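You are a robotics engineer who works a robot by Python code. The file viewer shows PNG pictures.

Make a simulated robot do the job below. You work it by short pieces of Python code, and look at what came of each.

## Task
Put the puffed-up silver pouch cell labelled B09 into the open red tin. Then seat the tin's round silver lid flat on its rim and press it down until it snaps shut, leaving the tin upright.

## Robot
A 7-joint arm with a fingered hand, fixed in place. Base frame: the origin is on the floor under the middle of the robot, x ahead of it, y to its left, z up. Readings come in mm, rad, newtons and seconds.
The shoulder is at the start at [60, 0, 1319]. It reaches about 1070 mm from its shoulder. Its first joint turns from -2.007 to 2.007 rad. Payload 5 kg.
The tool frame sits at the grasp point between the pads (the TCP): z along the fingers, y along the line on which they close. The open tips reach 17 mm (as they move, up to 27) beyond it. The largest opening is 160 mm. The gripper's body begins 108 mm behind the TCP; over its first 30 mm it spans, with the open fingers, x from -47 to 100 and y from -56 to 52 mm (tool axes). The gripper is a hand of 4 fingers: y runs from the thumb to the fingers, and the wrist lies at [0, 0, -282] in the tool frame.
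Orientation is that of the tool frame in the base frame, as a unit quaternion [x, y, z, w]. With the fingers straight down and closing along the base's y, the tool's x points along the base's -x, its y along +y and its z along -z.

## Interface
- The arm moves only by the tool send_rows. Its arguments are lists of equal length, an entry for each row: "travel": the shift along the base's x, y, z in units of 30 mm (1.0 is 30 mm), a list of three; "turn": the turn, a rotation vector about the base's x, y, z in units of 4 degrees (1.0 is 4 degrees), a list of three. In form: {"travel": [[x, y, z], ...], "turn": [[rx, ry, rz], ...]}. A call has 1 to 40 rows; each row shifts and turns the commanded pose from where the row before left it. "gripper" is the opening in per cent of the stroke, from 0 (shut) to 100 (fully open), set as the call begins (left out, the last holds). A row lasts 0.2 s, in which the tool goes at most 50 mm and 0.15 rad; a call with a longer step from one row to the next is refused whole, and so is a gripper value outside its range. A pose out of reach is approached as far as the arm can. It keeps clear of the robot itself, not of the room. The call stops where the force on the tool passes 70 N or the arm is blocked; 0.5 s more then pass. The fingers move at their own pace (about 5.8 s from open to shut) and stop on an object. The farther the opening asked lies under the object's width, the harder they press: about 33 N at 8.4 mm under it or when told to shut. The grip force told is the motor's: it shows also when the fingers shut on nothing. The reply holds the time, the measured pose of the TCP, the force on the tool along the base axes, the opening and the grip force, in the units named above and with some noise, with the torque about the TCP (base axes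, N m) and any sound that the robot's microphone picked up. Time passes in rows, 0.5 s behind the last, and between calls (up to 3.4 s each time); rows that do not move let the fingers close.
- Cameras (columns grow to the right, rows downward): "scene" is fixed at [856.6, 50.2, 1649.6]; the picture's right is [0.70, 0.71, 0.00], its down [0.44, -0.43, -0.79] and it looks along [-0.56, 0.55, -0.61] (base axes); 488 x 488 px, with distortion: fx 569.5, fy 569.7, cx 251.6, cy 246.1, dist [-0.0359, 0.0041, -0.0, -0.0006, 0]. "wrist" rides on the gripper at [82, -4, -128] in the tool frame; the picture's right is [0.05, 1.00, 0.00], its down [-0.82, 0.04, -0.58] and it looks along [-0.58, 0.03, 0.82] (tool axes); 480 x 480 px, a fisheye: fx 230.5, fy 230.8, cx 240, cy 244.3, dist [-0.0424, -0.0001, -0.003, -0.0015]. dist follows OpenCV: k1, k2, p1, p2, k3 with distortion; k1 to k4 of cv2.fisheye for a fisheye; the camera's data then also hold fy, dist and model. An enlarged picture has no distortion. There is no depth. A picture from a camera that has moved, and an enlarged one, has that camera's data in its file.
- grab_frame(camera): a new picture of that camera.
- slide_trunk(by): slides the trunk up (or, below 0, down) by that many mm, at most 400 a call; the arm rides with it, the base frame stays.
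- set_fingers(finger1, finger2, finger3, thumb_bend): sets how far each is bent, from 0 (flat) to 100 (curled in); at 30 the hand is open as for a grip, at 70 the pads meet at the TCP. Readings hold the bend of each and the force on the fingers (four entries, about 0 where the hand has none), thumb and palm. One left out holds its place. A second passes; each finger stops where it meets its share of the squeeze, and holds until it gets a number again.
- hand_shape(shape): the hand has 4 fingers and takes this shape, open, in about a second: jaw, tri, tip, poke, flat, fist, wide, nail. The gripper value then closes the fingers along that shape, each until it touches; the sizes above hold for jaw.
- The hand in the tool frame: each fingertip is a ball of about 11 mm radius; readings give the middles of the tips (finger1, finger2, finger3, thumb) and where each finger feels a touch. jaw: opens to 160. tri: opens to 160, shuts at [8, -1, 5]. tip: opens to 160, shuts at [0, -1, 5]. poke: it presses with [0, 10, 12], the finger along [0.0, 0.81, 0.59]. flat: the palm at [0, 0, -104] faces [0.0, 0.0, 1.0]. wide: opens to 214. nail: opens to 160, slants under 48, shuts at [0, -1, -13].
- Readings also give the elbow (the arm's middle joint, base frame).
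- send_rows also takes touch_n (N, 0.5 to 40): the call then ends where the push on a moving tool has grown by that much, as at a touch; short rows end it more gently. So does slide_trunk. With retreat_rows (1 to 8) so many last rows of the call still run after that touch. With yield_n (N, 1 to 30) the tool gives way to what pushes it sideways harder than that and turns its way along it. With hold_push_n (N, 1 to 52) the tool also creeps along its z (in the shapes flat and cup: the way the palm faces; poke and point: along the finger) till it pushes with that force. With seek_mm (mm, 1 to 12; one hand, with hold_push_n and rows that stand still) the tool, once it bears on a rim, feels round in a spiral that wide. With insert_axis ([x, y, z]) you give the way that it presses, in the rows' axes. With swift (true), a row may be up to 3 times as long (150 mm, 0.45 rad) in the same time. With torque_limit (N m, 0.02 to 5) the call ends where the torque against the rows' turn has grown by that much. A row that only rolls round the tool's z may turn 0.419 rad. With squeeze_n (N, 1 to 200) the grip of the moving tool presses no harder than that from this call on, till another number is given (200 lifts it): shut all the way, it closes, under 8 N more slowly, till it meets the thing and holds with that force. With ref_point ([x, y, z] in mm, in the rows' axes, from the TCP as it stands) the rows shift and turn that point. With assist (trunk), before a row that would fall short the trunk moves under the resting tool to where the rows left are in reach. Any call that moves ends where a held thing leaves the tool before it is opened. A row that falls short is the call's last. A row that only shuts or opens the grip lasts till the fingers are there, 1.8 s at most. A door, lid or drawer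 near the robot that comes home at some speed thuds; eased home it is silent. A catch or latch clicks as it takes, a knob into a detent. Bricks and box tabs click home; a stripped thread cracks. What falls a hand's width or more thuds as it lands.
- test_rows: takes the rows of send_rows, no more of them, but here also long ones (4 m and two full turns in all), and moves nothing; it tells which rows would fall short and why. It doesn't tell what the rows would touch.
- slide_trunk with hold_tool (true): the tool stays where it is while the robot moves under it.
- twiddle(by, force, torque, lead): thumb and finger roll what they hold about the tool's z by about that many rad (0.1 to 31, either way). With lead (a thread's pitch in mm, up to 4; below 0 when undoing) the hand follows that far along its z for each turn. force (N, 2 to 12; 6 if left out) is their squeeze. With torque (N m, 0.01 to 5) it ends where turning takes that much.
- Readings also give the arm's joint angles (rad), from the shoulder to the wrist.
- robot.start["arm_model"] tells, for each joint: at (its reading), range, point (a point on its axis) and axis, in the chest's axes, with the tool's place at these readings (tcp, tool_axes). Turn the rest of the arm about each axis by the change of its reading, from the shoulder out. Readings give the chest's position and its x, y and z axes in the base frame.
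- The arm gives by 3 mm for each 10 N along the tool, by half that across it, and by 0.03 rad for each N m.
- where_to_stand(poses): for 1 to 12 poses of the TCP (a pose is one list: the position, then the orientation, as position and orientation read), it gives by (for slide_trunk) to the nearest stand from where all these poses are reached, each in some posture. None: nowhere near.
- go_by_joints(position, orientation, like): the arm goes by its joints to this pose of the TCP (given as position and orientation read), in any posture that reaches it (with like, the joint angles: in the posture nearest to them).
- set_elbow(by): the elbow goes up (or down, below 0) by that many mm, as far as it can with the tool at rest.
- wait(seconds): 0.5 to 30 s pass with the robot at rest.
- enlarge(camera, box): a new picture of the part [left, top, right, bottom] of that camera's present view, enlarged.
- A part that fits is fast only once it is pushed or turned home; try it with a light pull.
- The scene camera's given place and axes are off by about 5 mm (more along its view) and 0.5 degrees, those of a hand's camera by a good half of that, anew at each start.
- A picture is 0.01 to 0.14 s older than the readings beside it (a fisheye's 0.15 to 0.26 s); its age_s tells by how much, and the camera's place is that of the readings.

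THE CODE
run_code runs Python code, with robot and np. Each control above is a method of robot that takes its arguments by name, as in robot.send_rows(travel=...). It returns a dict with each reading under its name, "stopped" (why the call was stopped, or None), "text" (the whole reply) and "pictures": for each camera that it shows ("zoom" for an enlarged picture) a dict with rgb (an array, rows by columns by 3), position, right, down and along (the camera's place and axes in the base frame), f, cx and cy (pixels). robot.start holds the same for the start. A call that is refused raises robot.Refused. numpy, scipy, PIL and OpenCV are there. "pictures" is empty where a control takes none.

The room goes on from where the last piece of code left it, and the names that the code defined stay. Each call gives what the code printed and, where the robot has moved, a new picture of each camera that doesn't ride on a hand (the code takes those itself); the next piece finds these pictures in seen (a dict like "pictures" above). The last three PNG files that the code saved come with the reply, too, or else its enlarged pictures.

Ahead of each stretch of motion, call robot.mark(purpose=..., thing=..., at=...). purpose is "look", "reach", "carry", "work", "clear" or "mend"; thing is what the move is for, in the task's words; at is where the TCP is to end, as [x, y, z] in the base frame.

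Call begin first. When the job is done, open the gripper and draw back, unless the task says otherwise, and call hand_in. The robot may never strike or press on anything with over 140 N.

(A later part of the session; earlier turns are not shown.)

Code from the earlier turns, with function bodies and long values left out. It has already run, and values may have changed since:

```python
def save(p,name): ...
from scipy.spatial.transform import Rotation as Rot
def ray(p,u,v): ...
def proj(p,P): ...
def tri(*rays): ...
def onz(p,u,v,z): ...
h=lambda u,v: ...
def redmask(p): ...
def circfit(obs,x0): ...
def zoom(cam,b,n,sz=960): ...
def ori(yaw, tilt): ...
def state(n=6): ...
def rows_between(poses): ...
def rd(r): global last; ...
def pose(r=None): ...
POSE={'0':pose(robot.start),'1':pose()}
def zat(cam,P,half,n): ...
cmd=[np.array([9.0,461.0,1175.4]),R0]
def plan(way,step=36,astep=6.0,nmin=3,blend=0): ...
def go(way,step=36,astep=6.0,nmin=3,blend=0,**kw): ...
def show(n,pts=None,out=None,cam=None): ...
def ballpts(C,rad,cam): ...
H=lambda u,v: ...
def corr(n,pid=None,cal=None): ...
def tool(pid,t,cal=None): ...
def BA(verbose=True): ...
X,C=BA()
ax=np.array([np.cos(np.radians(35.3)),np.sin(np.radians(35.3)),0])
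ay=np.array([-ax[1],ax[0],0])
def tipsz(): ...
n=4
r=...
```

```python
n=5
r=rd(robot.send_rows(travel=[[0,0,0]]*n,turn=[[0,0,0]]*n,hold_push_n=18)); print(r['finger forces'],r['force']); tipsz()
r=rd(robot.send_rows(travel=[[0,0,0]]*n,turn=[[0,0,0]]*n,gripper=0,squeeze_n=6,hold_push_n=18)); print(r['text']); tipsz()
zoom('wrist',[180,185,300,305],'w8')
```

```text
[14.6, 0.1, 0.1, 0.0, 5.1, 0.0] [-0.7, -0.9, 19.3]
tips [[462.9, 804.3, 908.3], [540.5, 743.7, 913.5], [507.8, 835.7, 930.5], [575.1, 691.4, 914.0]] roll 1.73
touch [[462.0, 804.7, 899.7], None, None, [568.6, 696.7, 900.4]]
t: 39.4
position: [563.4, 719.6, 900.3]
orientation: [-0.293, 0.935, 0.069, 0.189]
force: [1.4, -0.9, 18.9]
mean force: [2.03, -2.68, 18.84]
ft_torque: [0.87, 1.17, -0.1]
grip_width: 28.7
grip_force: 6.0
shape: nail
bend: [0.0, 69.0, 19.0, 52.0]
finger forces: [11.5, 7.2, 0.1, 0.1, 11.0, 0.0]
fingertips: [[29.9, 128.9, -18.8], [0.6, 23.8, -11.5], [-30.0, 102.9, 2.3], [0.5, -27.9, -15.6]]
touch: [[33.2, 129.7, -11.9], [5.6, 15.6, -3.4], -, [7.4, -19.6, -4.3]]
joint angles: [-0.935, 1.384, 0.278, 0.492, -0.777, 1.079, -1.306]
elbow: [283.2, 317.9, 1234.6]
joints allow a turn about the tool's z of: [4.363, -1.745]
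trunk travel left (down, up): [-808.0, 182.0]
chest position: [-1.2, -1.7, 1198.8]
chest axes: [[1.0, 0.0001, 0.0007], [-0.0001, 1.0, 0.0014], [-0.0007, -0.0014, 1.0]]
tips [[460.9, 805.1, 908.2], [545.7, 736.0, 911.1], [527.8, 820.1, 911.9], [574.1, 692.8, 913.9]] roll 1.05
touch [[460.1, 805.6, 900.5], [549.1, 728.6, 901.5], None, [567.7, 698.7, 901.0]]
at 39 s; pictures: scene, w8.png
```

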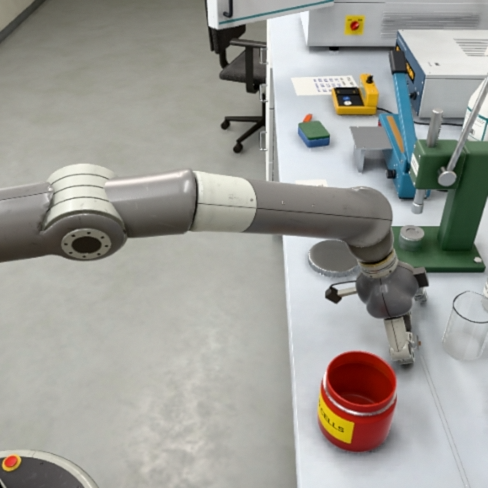

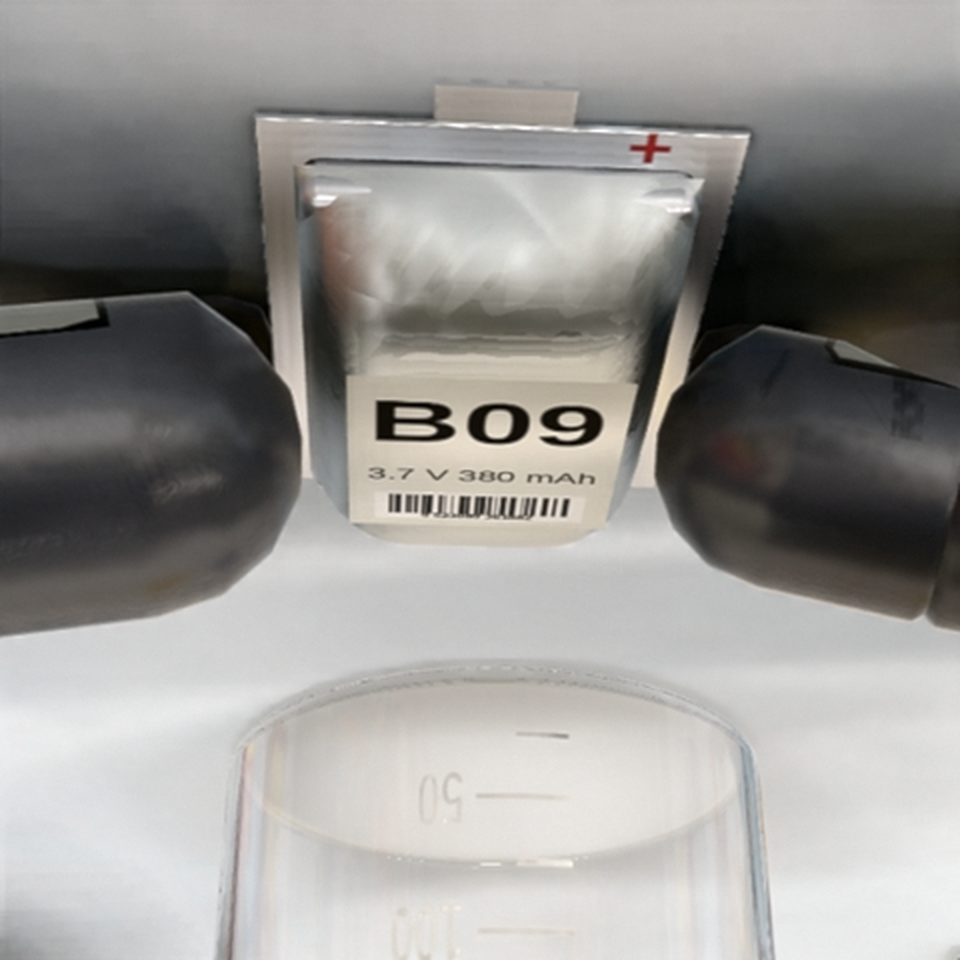

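```python
robot.mark(purpose='carry',thing='pouch cell B09',at=[598,517,985])
dz=[2,3,3,4,5,7,8,6]
r=rd(robot.send_rows(travel=[[0,0,d/30] for d in dz],turn=[[0,0,0]]*len(dz))); print(r['text']); tipsz()
zoom('wrist',[170,170,310,310],'w9');zoom('scene',[350,270,450,370],'s9')
```

```text
t: 41.6
position: [563.3, 717.7, 926.1]
orientation: [-0.299, 0.932, 0.047, 0.197]
force: [1.0, 1.3, -0.3]
ft_torque: [0.0, -0.01, 0.04]
grip_width: 17.5
grip_force: 0.0
shape: nail
bend: [5.0, 72.0, 7.0, 55.0]
finger forces: [0.1, 0.1, 0.0, 0.0, 0.0, 0.1]
fingertips: [[29.6, 120.9, -10.4], [0.1, 16.4, -11.8], [-30.1, 118.5, -8.6], [-0.5, -23.1, -13.5]]
joint angles: [-0.956, 1.346, 0.246, 0.499, -0.801, 1.134, -1.319]
elbow: [270.9, 322.3, 1245.8]
joints allow a turn about the tool's z of: [4.538, -1.745]
trunk travel left (down, up): [-807.0, 183.0]
chest position: [-0.6, -0.5, 1198.1]
chest axes: [[1.0, -0.0001, -0.0001], [0.0001, 1.0, -0.0003], [0.0001, 0.0003, 1.0]]
stopped in row 8: the held thing left the tool; the commanded pose is now the measured one
tips [[468.1, 798.3, 920.3], [549.8, 728.6, 936.4], [514.5, 828.9, 942.3], [572.4, 696.3, 939.4]] roll -1.73
at 42 s; pictures: scene, w9.png, s9.png
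```

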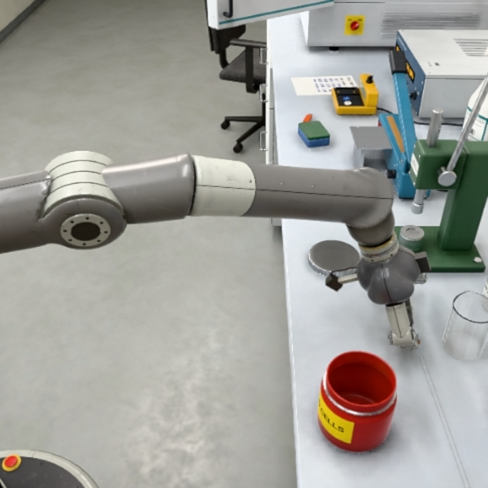

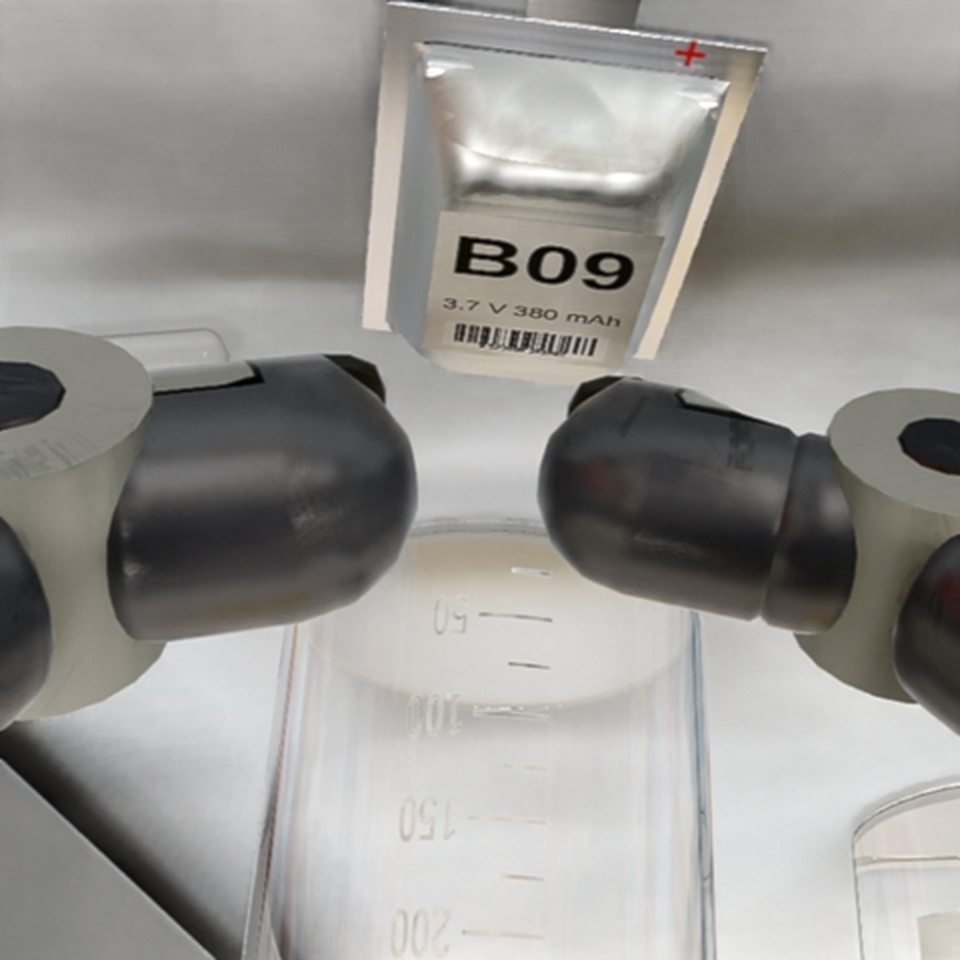

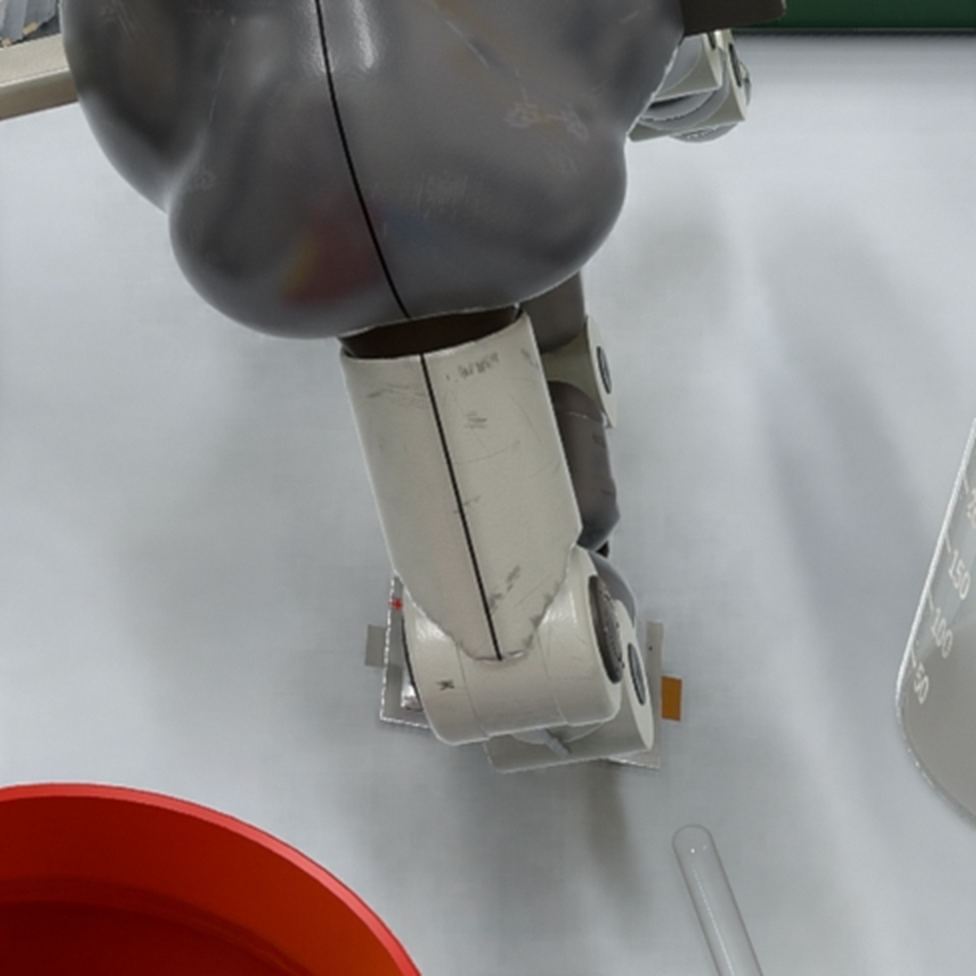

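```python
def cellpose(n,pts,z=902):
    c=corr(n,'x'); Q=np.array([onz(c,*h(*q),z) for q in pts]); d=Q[2]+Q[3]-Q[0]-Q[1]; e=Q[1]+Q[2]-Q[0]-Q[3]
    yaw=(np.degrees(np.arctan2(d[1],d[0]))+np.degrees(np.arctan2(e[1],e[0]))-90)/2
    print('cell',Q.mean(0).round(1),'yaw',round(yaw,1),'size',np.linalg.norm(d)/2,np.linalg.norm(e)/2); return Q.mean(0),yaw
cc,cy=cellpose('w9',[(389,2),(770,48),(655,360),(361,328)])
p,R=pose(); c=corr('w9','x')
def ontoolx(c,uv,x):
    o,d=ray(c,*h(*uv)); o=R.inv().apply(o-p); d=R.inv().apply(d); return (o+d*(x-o[0])/d[0]).round(1)
print('thumb knuckle',ontoolx(c,(0,393),13),ontoolx(c,(0,325),13),ontoolx(c,(152,400),13),'nail',ontoolx(c,(378,366),7.8))
print('finger knuckle',ontoolx(c,(945,446),11),ontoolx(c,(925,388),11),'nail',ontoolx(c,(580,385),6))
print('rod',tri(ray(corr('s9','S'),*h(692,838)),ray(c,*h(222,345))))
ax=np.array([np.cos(np.radians(cy)),np.sin(np.radians(cy)),0]); ay=np.array([-ax[1],ax[0],0])
def ori3(yaw,tilt,roll):
    a=np.array([np.cos(np.radians(yaw)),np.sin(np.radians(yaw)),0]); return Rot.from_rotvec(np.radians(roll)*a)*ori(yaw,tilt)
NC=np.array([7,-2,0.5])
Rh=ori3(cy+2,28,3); Ph=cc+21*ax; Ph[2]=905.0; Th=Ph-Rh.apply(NC); print(Th)
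for nm,t in dict(f1=[30,122,-12],f2=[0,14,-11.8],th=[0,-21,-13.5]).items(): print(nm,(Th+Rh.apply(t)).round(1))
```

```text
cell [555.2 718.6 902. ] yaw 31.3 size 50.31576978751983 36.98635608027252
thumb knuckle [ 13.  -42.6 -21. ] [ 13.  -45.8  -8.9] [ 13.  -29.4 -21.1] nail [  7.8 -10.4  -4.5]
finger knuckle [ 11.   41.8 -20. ] [11.  42.6 -9.7] nail [ 6.  10.  -3.4]
rod (array([600.1, 703.9, 903. ]), [0.2, 0.2])
[577.12798869 734.24216266 908.82733786]
f1 [483.3 818.6 911.7]
f2 [565.1 742.4 920. ]
th [583.7 712.7 919.6]
at 42 s; pictures: none, as the robot has not moved
```

```python
robot.mark(purpose='mend',thing='pouch cell B09',at=[577,734,907])
NC=np.array([7,-2,-1.5]); Rh=ori3(cy+2,28,4); Ph=cc+22*ax; Ph[2]=905.3; Th=Ph-Rh.apply(NC); print(Th)
cmd[0],cmd[1]=pose()
r=go([(Th-3*ax+[0,0,15],Rh),(Th,Rh)],step=5,astep=1.5,blend=5,gripper=8.5,touch_n=3); tipsz()
zoom('wrist',[160,150,320,310],'w10');zoom('scene',[350,270,450,370],'s10')
```

```text
[578.73609756 735.32455554 907.39661346]
None
t: 44.6
position: [578.1, 736.3, 906.8]
orientation: [-0.271, 0.931, 0.102, 0.222]
force: [0.6, 0.2, -0.1]
ft_torque: [0.02, -0.01, -0.02]
grip_width: 13.3
grip_force: 0.1
shape: nail
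bend: [2.0, 71.0, 1.0, 57.0]
finger forces: [0.0, 0.0, 0.1, 0.0, 0.2, 0.0]
fingertips: [[29.9, 123.5, -12.8], [0.5, 17.4, -10.8], [-30.5, 125.3, -15.0], [-0.4, -20.2, -13.3]]
joint angles: [-0.925, 1.361, 0.274, 0.546, -0.761, 0.932, -1.187]
elbow: [285.3, 314.4, 1244.0]
joints allow a turn about the tool's z of: [4.363, -1.745]
trunk travel left (down, up): [-807.0, 183.0]
chest position: [-0.7, -0.6, 1198.2]
chest axes: [[1.0, 0.0, 0.0], [0.0, 1.0, -0.0002], [0.0, 0.0002, 1.0]]
cmd [578.7 735.3 907.4] rot err deg [ 0.01 -0.02  0.14]
tips [[483.0, 821.4, 912.7], [564.3, 747.2, 917.3], [526.8, 849.9, 943.0], [584.7, 715.5, 917.3]] roll 3.99
at 45 s; pictures: scene, w10.png, s10.png
```

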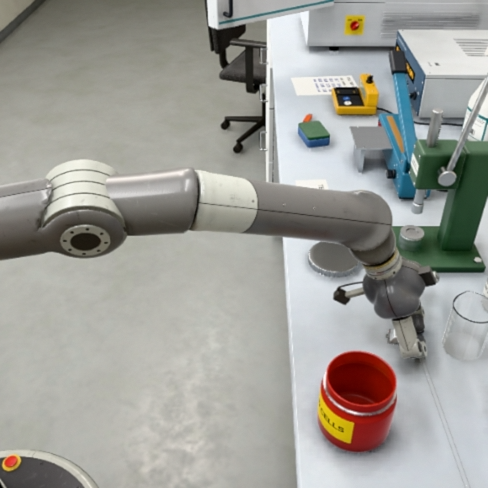

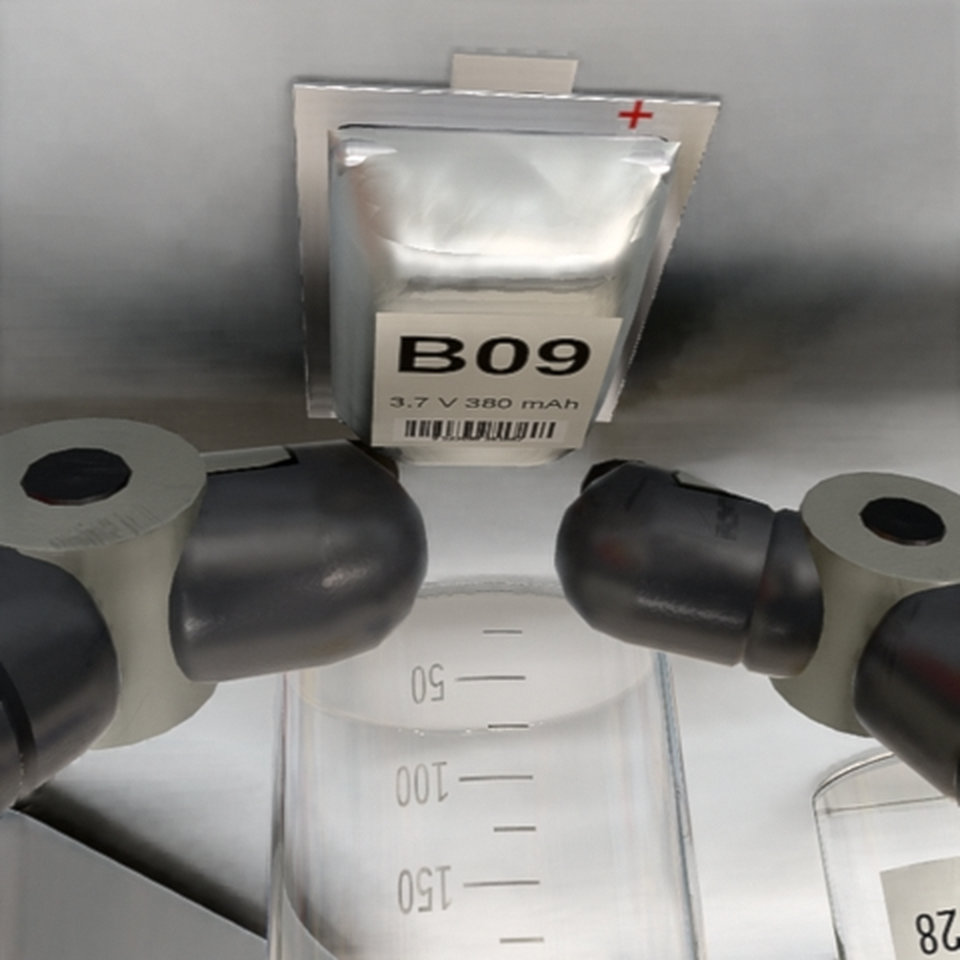

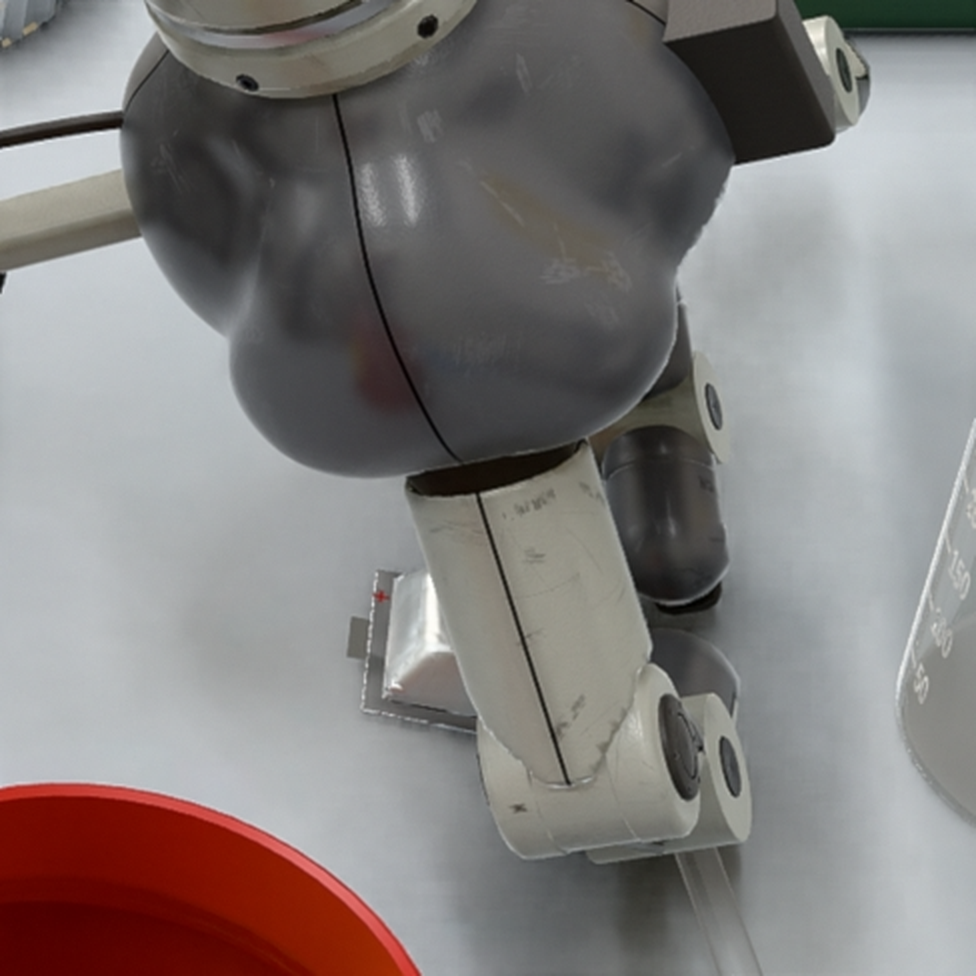

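```python
Pe=np.array([478,640,904.5])+25*np.array([np.cos(.65),np.sin(.65),0])
P1=Ph-35*ax
way=[]
for s in np.linspace(0,1,9)[1:]:
    P=(1-s)**2*Ph+2*s*(1-s)*(Ph-45*ax)+s*s*Pe
    Rr=ori3(cy+2+s*4,28-23*s,4-3.5*s); T=P-Rr.apply(NC); way.append((T,Rr))
    w=T+Rr.apply([0,0,-282]); print(T.round(1),np.linalg.norm(w-[60,0,1199]).round(),(T+Rr.apply([30,123,-12.5])).round(1))
robot.mark(purpose='mend',thing='pouch cell B09',at=way[-1][0].round().tolist())
r=go(way,step=8,astep=2); tipsz()
zoom('wrist',[160,150,320,310],'w11');zoom('scene',[290,270,400,380],'s11')
```

```text
[569.1 729.2 907. ] 773.0 [473.8 813.2 913.2]
[559.6 722.1 906.6] 774.0 [463.5 805.2 913.5]
[550.  714.2 906.2] 775.0 [453.3 796.4 913.8]
[540.4 705.3 905.7] 775.0 [443.1 786.8 914. ]
[530.9 695.6 905.2] 775.0 [433.  776.4 914.2]
[521.4 685.  904.7] 774.0 [423.  765.1 914.4]
[511.8 673.4 904.2] 773.0 [413.1 753.  914.5]
[502.3 661.  903.6] 771.0 [403.2 740.  914.5]
None
t: 48.5
position: [500.5, 661.9, 901.6]
orientation: [-0.32, 0.946, 0.021, 0.04]
force: [-0.5, -1.1, 0.1]
ft_torque: [-0.01, 0.0, 0.0]
grip_width: 13.3
grip_force: 0.1
shape: nail
bend: [2.0, 72.0, 1.0, 57.0]
finger forces: [0.0, 0.1, 0.0, 0.1, 0.0, 0.0]
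fingertips: [[29.9, 123.5, -12.8], [0.1, 17.1, -11.5], [-30.5, 125.3, -15.0], [-0.4, -20.2, -13.3]]
joint angles: [-0.902, 1.314, 0.307, 0.574, -0.738, 1.41, -1.541]
elbow: [288.2, 309.4, 1259.9]
joints allow a turn about the tool's z of: [4.712, -1.396]
trunk travel left (down, up): [-807.0, 183.0]
chest position: [-0.6, -0.3, 1198.1]
chest axes: [[1.0, 0.0, -0.0001], [0.0, 1.0, -0.0005], [0.0001, 0.0005, 1.0]]
cmd [502.3 661.  903.6] rot err deg [0.32 0.1  0.1 ]
tips [[401.0, 741.1, 913.4], [489.3, 674.7, 913.3], [447.6, 778.9, 921.0], [512.3, 645.2, 914.6]] roll 0.81
at 49 s; pictures: scene, w11.png, s11.png
```

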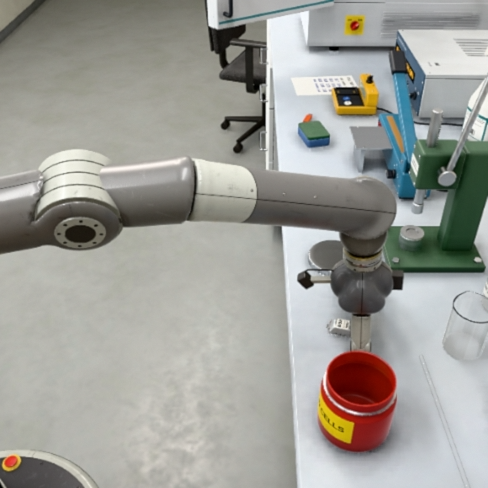

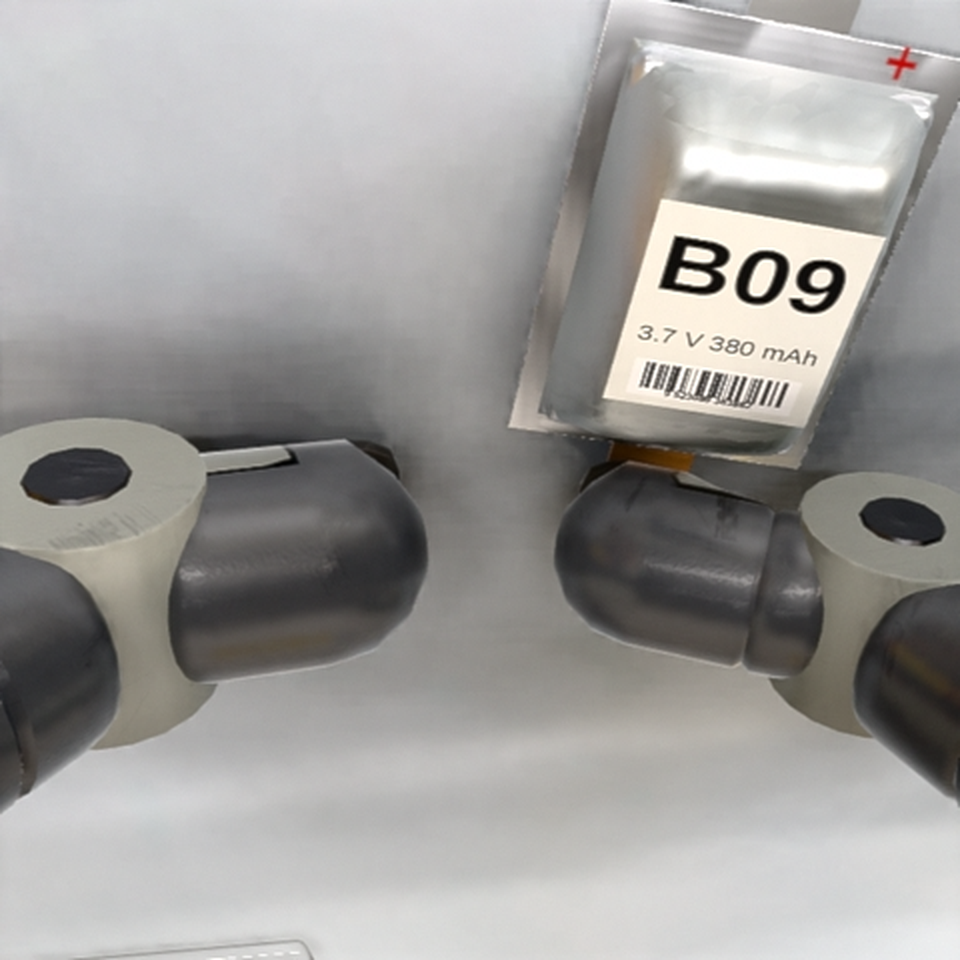

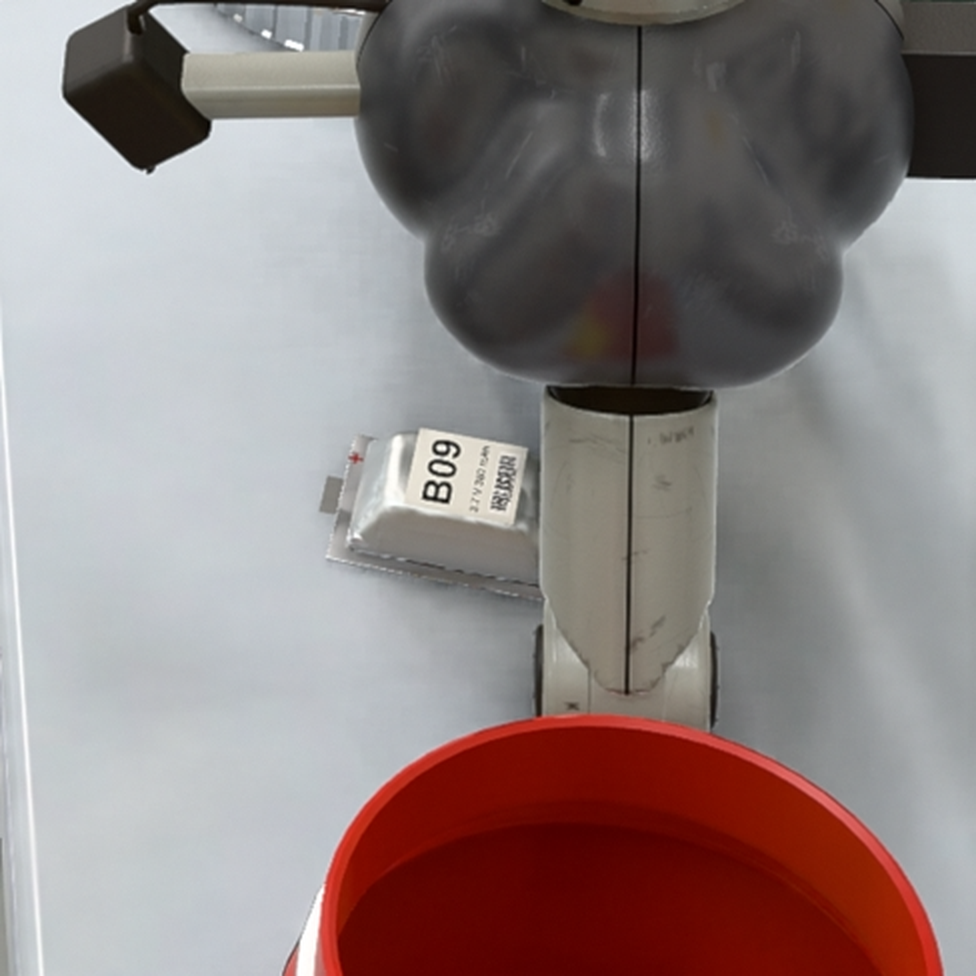

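```python
zoom('wrist',[225,135,345,255],'w12')
c=corr('w11','x')
Q=np.array([onz(c,*h(*q),902) for q in [(609,-3),(797,468),(508,427)]]); print(Q.round(1))
cc=(Q[0]+Q[1])/2; d=Q[2]-Q[0]; e=Q[1]-Q[2]; print(cc,np.degrees(np.arctan2(d[1],d[0])),np.degrees(np.arctan2(e[1],e[0]))-90,np.linalg.norm(d),np.linalg.norm(e))
cy=np.degrees(np.arctan2(d[1],d[0]))
Rg=ori3(cy,0,0); print('reach',np.linalg.norm(cc[:2]-[60,0]))
for t in [[30,128,-17],[-30,128,-17]]: q=cc+Rg.apply(t); print(q.round(),np.linalg.norm(q[:2]-C['lid'][:2])-53-11)
```

```text
[[449.8 632.8 902. ]
 [474.4 689.4 902. ]
 [493.  657.7 902. ]]
[462.10165871 661.12399317 902.        ] 29.957036781991253 30.355639994231197 49.84842190615931 36.737109702394875
reach 773.8027386094258
[372. 757. 919.] -6.448738995956681
[424. 787. 919.] 28.601982074198688
at 49 s; pictures: w12.png
```

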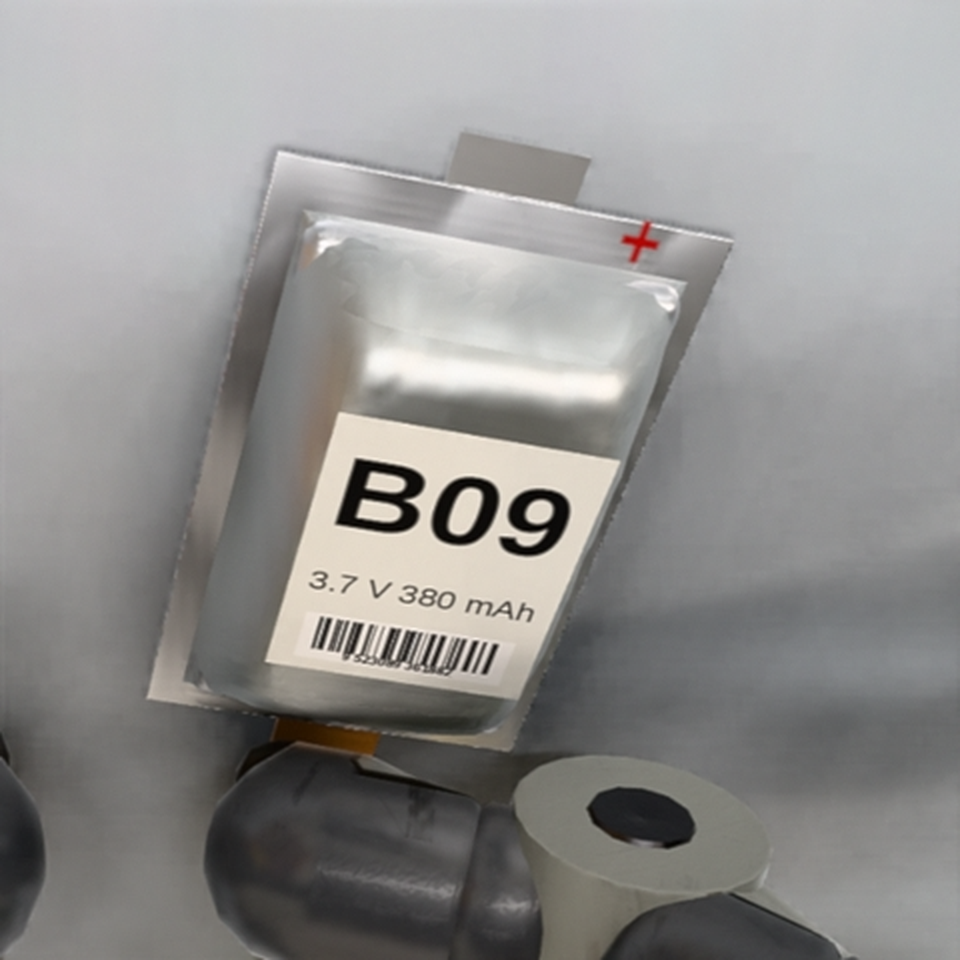

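```python
cc,cy=cellpose('w12',[(277,150),(735,231),(512,751),(146,697)])
ax=np.array([np.cos(np.radians(cy)),np.sin(np.radians(cy)),0]); ay=np.array([-ax[1],ax[0],0])
Rg=ori3(cy-4,0,0); Tg=cc-3.5*ay+1*ax; Tg[2]=904
q=Tg+Rg.apply([30,124.6,-14]); print(Tg,np.linalg.norm(q[:2]-C['lid'][:2])-53-11)
robot.mark(purpose='mend',thing='pouch cell B09',at=[Tg[0],Tg[1],899])
r=go([(cmd[0]+2*ax+[0,0,17],cmd[1]),(Tg+10*ax+[0,0,17],Rg),(Tg,Rg)],step=8,astep=2,blend=8,gripper=29); tipsz()
zoom('wrist',[160,160,320,320],'w13');zoom('wrist',[370,170,470,270],'w13b');zoom('scene',[280,240,400,360],'s13')
```

```text
cell [461.6 661.1 902. ] yaw 30.2 size 50.599089238298596 36.97711568048626
[464.26569707 658.55564569 904.        ] 0.9726218270845806
None
t: 51.9
position: [462.8, 659.3, 902.6]
orientation: [-0.229, 0.973, 0.0, 0.0]
force: [0.2, 0.3, 0.6]
ft_torque: [0.0, 0.0, -0.02]
grip_width: 47.0
grip_force: 0.1
shape: nail
bend: [2.0, 63.0, 1.0, 46.0]
finger forces: [0.1, 0.0, 0.0, 0.0, 0.0, 0.1]
fingertips: [[29.9, 123.5, -12.8], [0.7, 33.1, -11.1], [-30.5, 125.3, -15.0], [-0.3, -36.3, -13.7]]
joint angles: [-0.948, 1.328, 0.274, 0.538, -0.728, 1.543, -1.391]
elbow: [279.8, 318.3, 1253.7]
joints allow a turn about the tool's z of: [4.538, -1.571]
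trunk travel left (down, up): [-807.0, 183.0]
chest position: [-0.6, -0.5, 1198.2]
chest axes: [[1.0, 0.0, -0.0001], [0.0, 1.0, -0.0003], [0.0001, 0.0003, 1.0]]
cmd [464.3 658.6 904. ] rot err deg [0.   0.   0.33]
tips [[381.0, 756.5, 915.4], [447.4, 688.6, 913.7], [434.2, 785.1, 917.6], [479.3, 626.9, 916.3]] roll 0.0
at 52 s; pictures: scene, w13.png, w13b.png, s13.png
```

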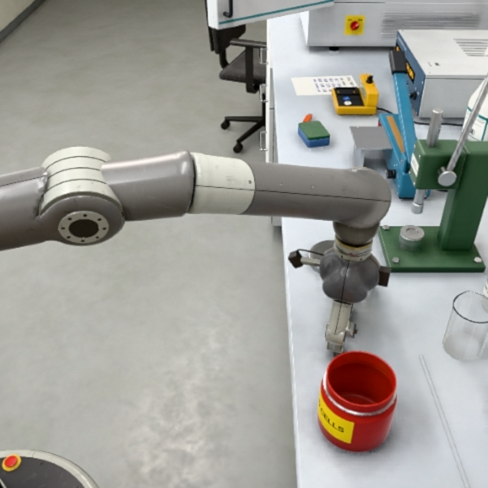

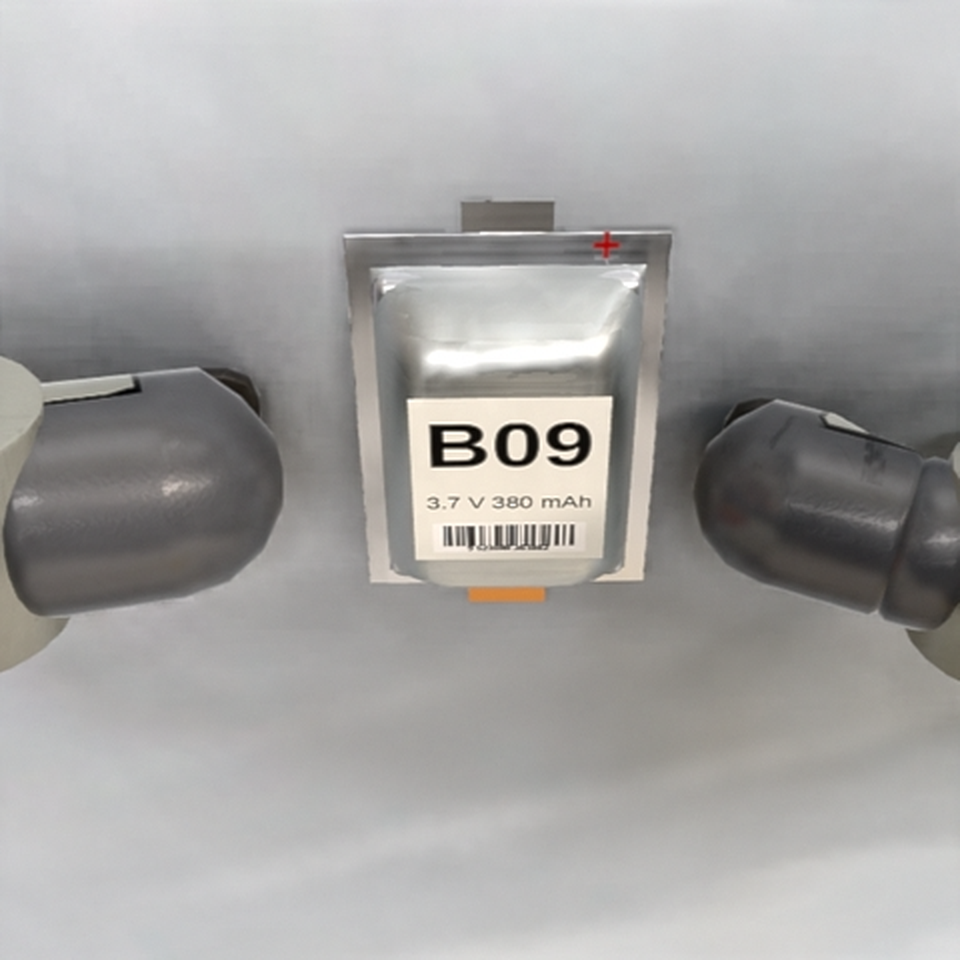

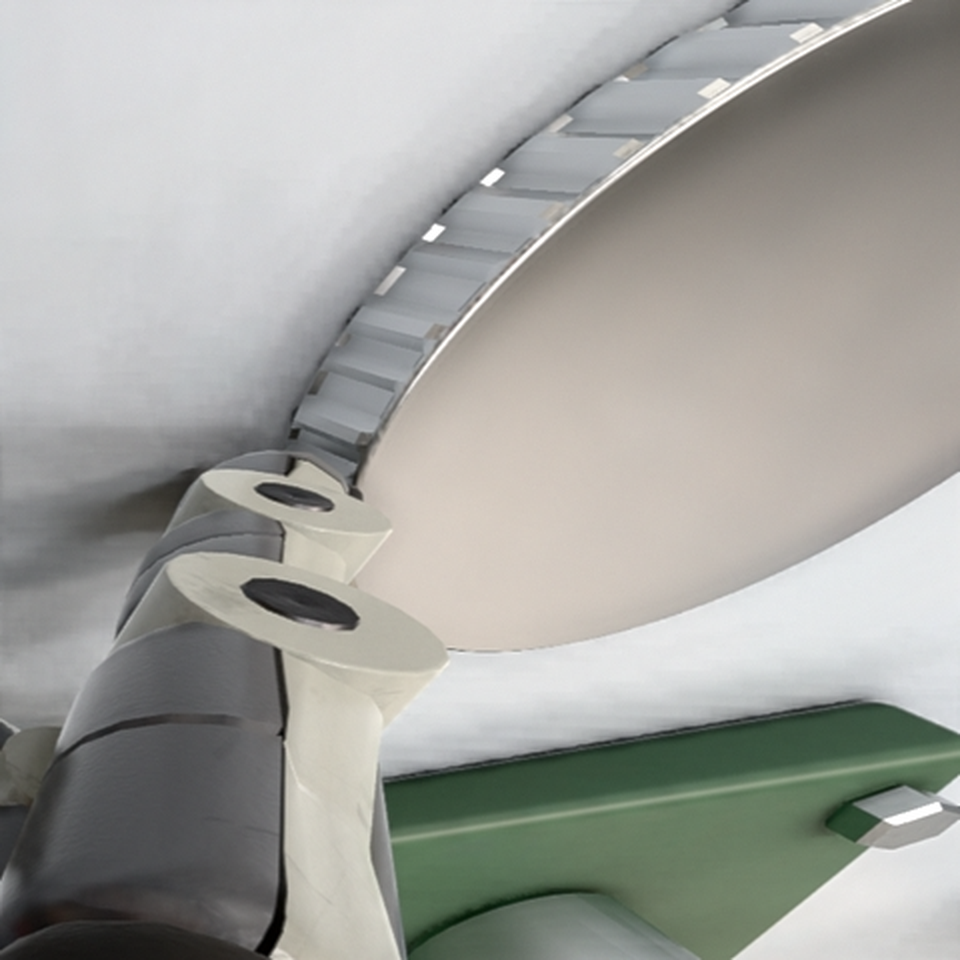

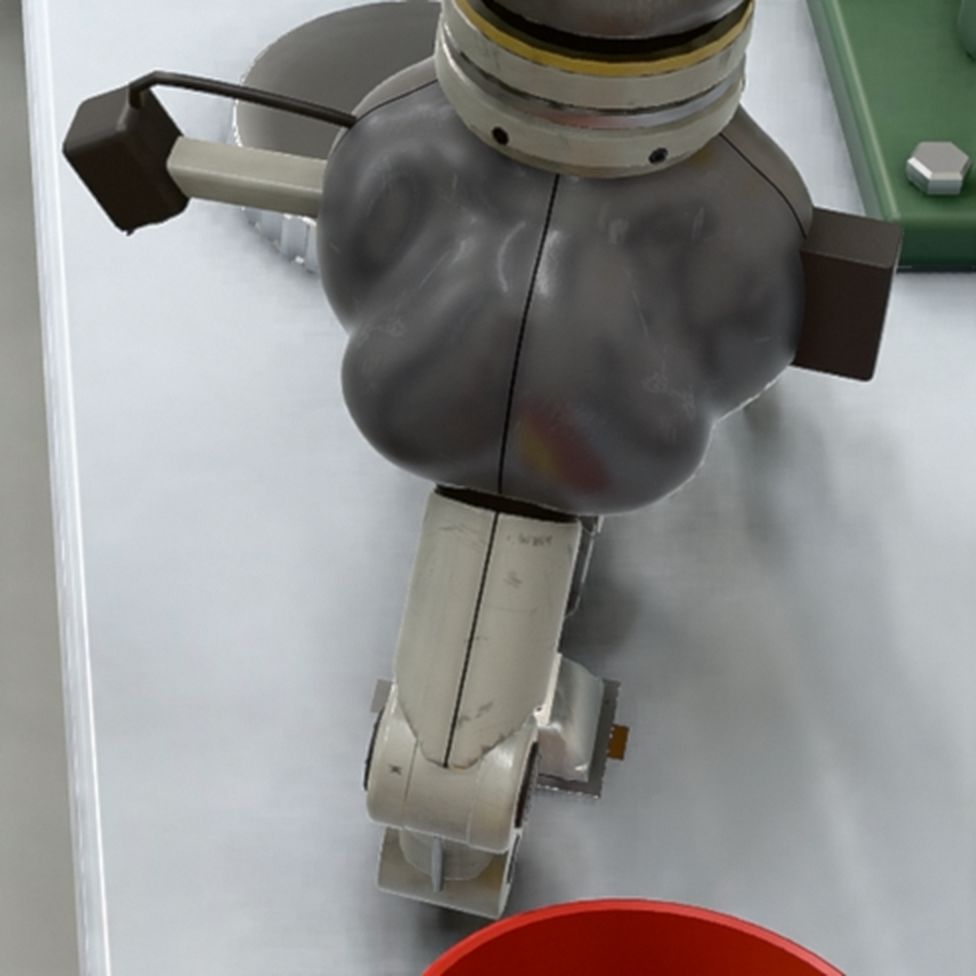

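```python
POSE['13']=pose()
n=8
r=rd(robot.send_rows(travel=[((-ay*1.2+[0,0,-1.4])/30).tolist()]*2+[[0,0,0]]*(n-2),turn=[[0,0,0]]*n,hold_push_n=5)); print(r['text']); tipsz()
```

```text
t: 54.0
position: [465.8, 658.4, 898.4]
orientation: [-0.229, 0.974, 0.002, -0.001]
force: [-0.2, 0.1, 3.9]
mean force: [-0.41, 0.92, 4.77]
ft_torque: [-0.02, -0.01, -0.01]
grip_width: 43.5
grip_force: 0.1
shape: nail
bend: [2.0, 64.0, 1.0, 46.0]
finger forces: [0.0, 2.1, 0.0, 0.1, 1.9, 0.0]
fingertips: [[29.9, 123.5, -12.8], [-0.5, 32.1, -12.7], [-30.4, 124.3, -14.3], [-0.2, -34.6, -14.1]]
touch: [-, [0.3, 26.0, -1.5], -, [0.5, -34.7, -1.6]]
joint angles: [-0.942, 1.328, 0.278, 0.55, -0.724, 1.525, -1.386]
elbow: [277.2, 318.6, 1255.0]
joints allow a turn about the tool's z of: [4.538, -1.571]
trunk travel left (down, up): [-807.0, 183.0]
chest position: [-0.9, -0.7, 1198.1]
chest axes: [[1.0, 0.0, 0.0002], [0.0, 1.0, -0.0002], [-0.0002, 0.0002, 1.0]]
tips [[384.0, 755.6, 911.8], [452.0, 687.3, 911.2], [437.7, 783.2, 913.2], [481.4, 627.5, 912.3]] roll 0.25
touch [None, [454.0, 681.5, 900.0], None, [480.8, 627.1, 899.8]]
at 54 s; pictures: scene
```

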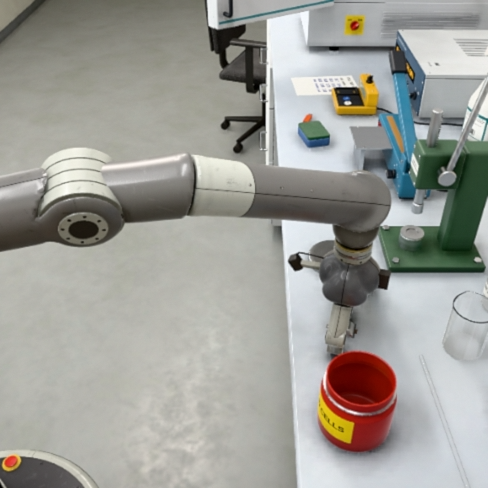

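```python
n=4
r=rd(robot.send_rows(travel=[[0,0,0]]*n,turn=[[0,0,0]]*n,gripper=0,squeeze_n=5,hold_push_n=7)); print(r['text']); tipsz()
zoom('wrist',[180,185,300,305],'w14')
```

```text
t: 55.9
position: [464.7, 659.8, 898.7]
orientation: [-0.229, 0.973, 0.008, 0.0]
force: [-2.4, 2.0, 7.9]
mean force: [0.02, 1.72, 7.09]
ft_torque: [0.44, 0.2, 0.01]
grip_width: 26.3
grip_force: 5.2
shape: nail
bend: [8.0, 70.0, 8.0, 52.0]
finger forces: [2.6, 3.6, 2.7, 0.1, 6.1, 0.1]
fingertips: [[30.6, 116.9, -8.4], [0.3, 22.5, -11.5], [-29.9, 117.3, -8.1], [0.1, -27.9, -13.4]]
touch: [[30.0, 116.4, 0.0], [0.0, 15.8, -1.3], [-29.2, 117.1, 1.0], [-0.1, -22.8, -1.8]]
joint angles: [-0.935, 1.319, 0.284, 0.565, -0.714, 1.504, -1.379]
elbow: [281.7, 315.5, 1255.6]
joints allow a turn about the tool's z of: [4.538, -1.571]
trunk travel left (down, up): [-807.0, 183.0]
chest position: [-1.1, -1.0, 1198.2]
chest axes: [[1.0, 0.0003, 0.0004], [-0.0003, 1.0, 0.0001], [-0.0004, -0.0001, 1.0]]
tips [[385.2, 750.6, 908.8], [454.4, 679.6, 910.5], [439.2, 778.0, 908.7], [477.1, 634.6, 911.7]] roll 0.89
touch [[385.9, 750.6, 900.4], [457.7, 673.9, 900.2], [438.6, 777.6, 899.6], [475.0, 639.4, 900.1]]
at 56 s; pictures: scene, w14.png
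```

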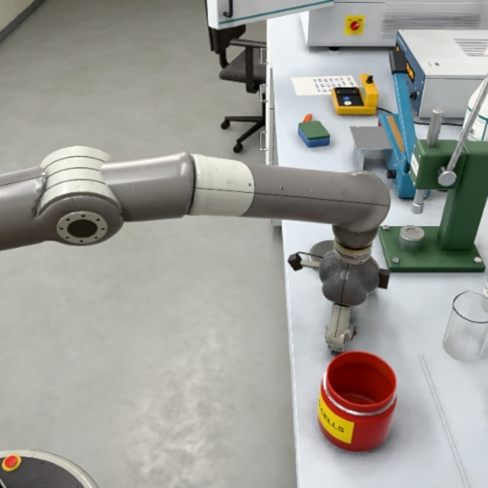

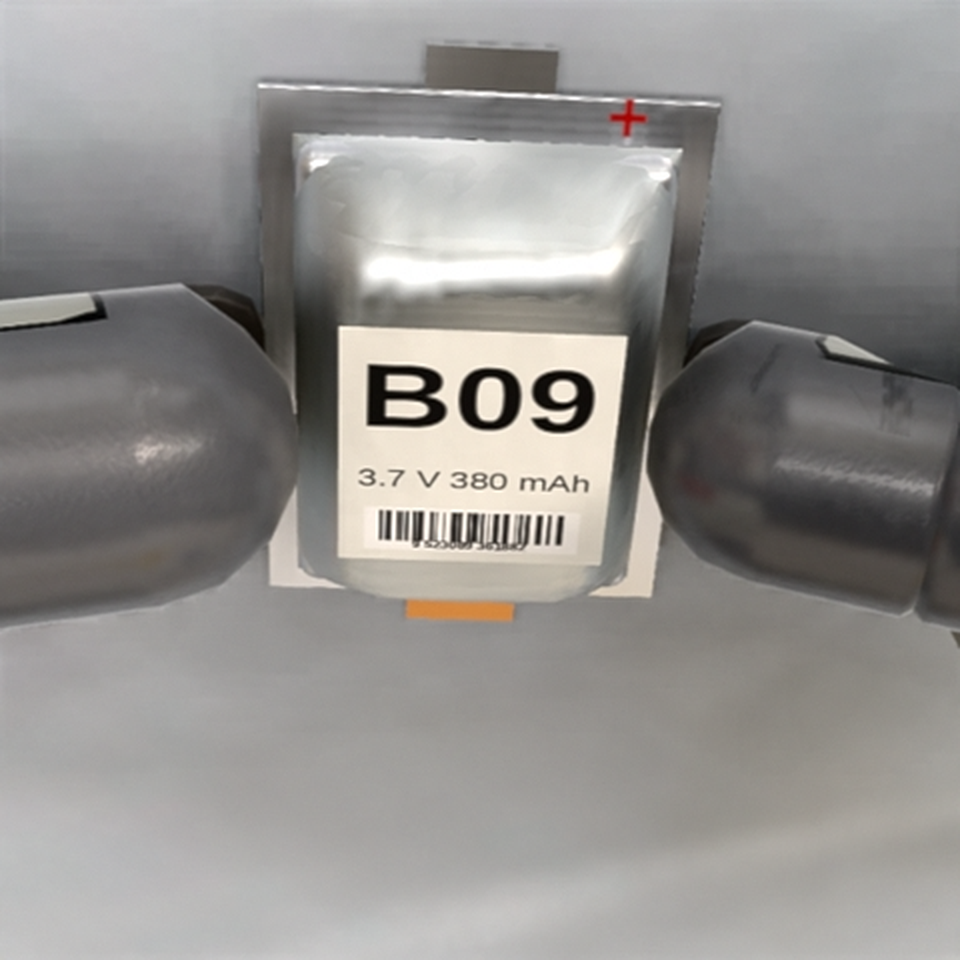

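```python
robot.mark(purpose='carry',thing='pouch cell B09',at=[598,517,975])
dz=[5,8,8,6]
r=rd(robot.send_rows(travel=[[0,0,d/30] for d in dz],turn=[[0,0,0]]*len(dz))); print(r['text']); tipsz()
zoom('wrist',[180,185,300,305],'w15');zoom('scene',[295,275,385,365],'s15')
```

```text
t: 57.2
position: [464.6, 657.4, 920.8]
orientation: [-0.228, 0.974, 0.002, 0.0]
force: [1.2, -0.2, 0.0]
ft_torque: [0.0, 0.0, 0.01]
grip_width: 24.9
grip_force: 4.9
shape: nail
bend: [15.0, 70.0, 15.0, 52.0]
finger forces: [0.1, 4.5, 0.1, 0.0, 4.5, 0.1]
fingertips: [[29.6, 108.4, -1.5], [0.8, 22.4, -11.4], [-30.2, 108.2, -1.2], [0.1, -27.9, -13.4]]
touch: [-, [0.5, 15.6, -1.6], -, [-0.1, -19.4, -1.7]]
joint angles: [-0.942, 1.292, 0.274, 0.562, -0.724, 1.552, -1.398]
elbow: [275.1, 316.4, 1270.7]
joints allow a turn about the tool's z of: [4.538, -1.571]
trunk travel left (down, up): [-807.0, 183.0]
chest position: [-0.6, -0.5, 1198.1]
chest axes: [[1.0, -0.0001, -0.0001], [0.0001, 1.0, -0.0004], [0.0001, 0.0004, 1.0]]
tips [[390.0, 741.4, 922.7], [454.0, 677.1, 932.3], [443.6, 767.8, 922.4], [476.9, 632.3, 934.1]] roll 0.22
touch [None, [457.2, 671.2, 922.5], None, [473.3, 640.1, 922.4]]
at 57 s; pictures: scene, w15.png, s15.png
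```

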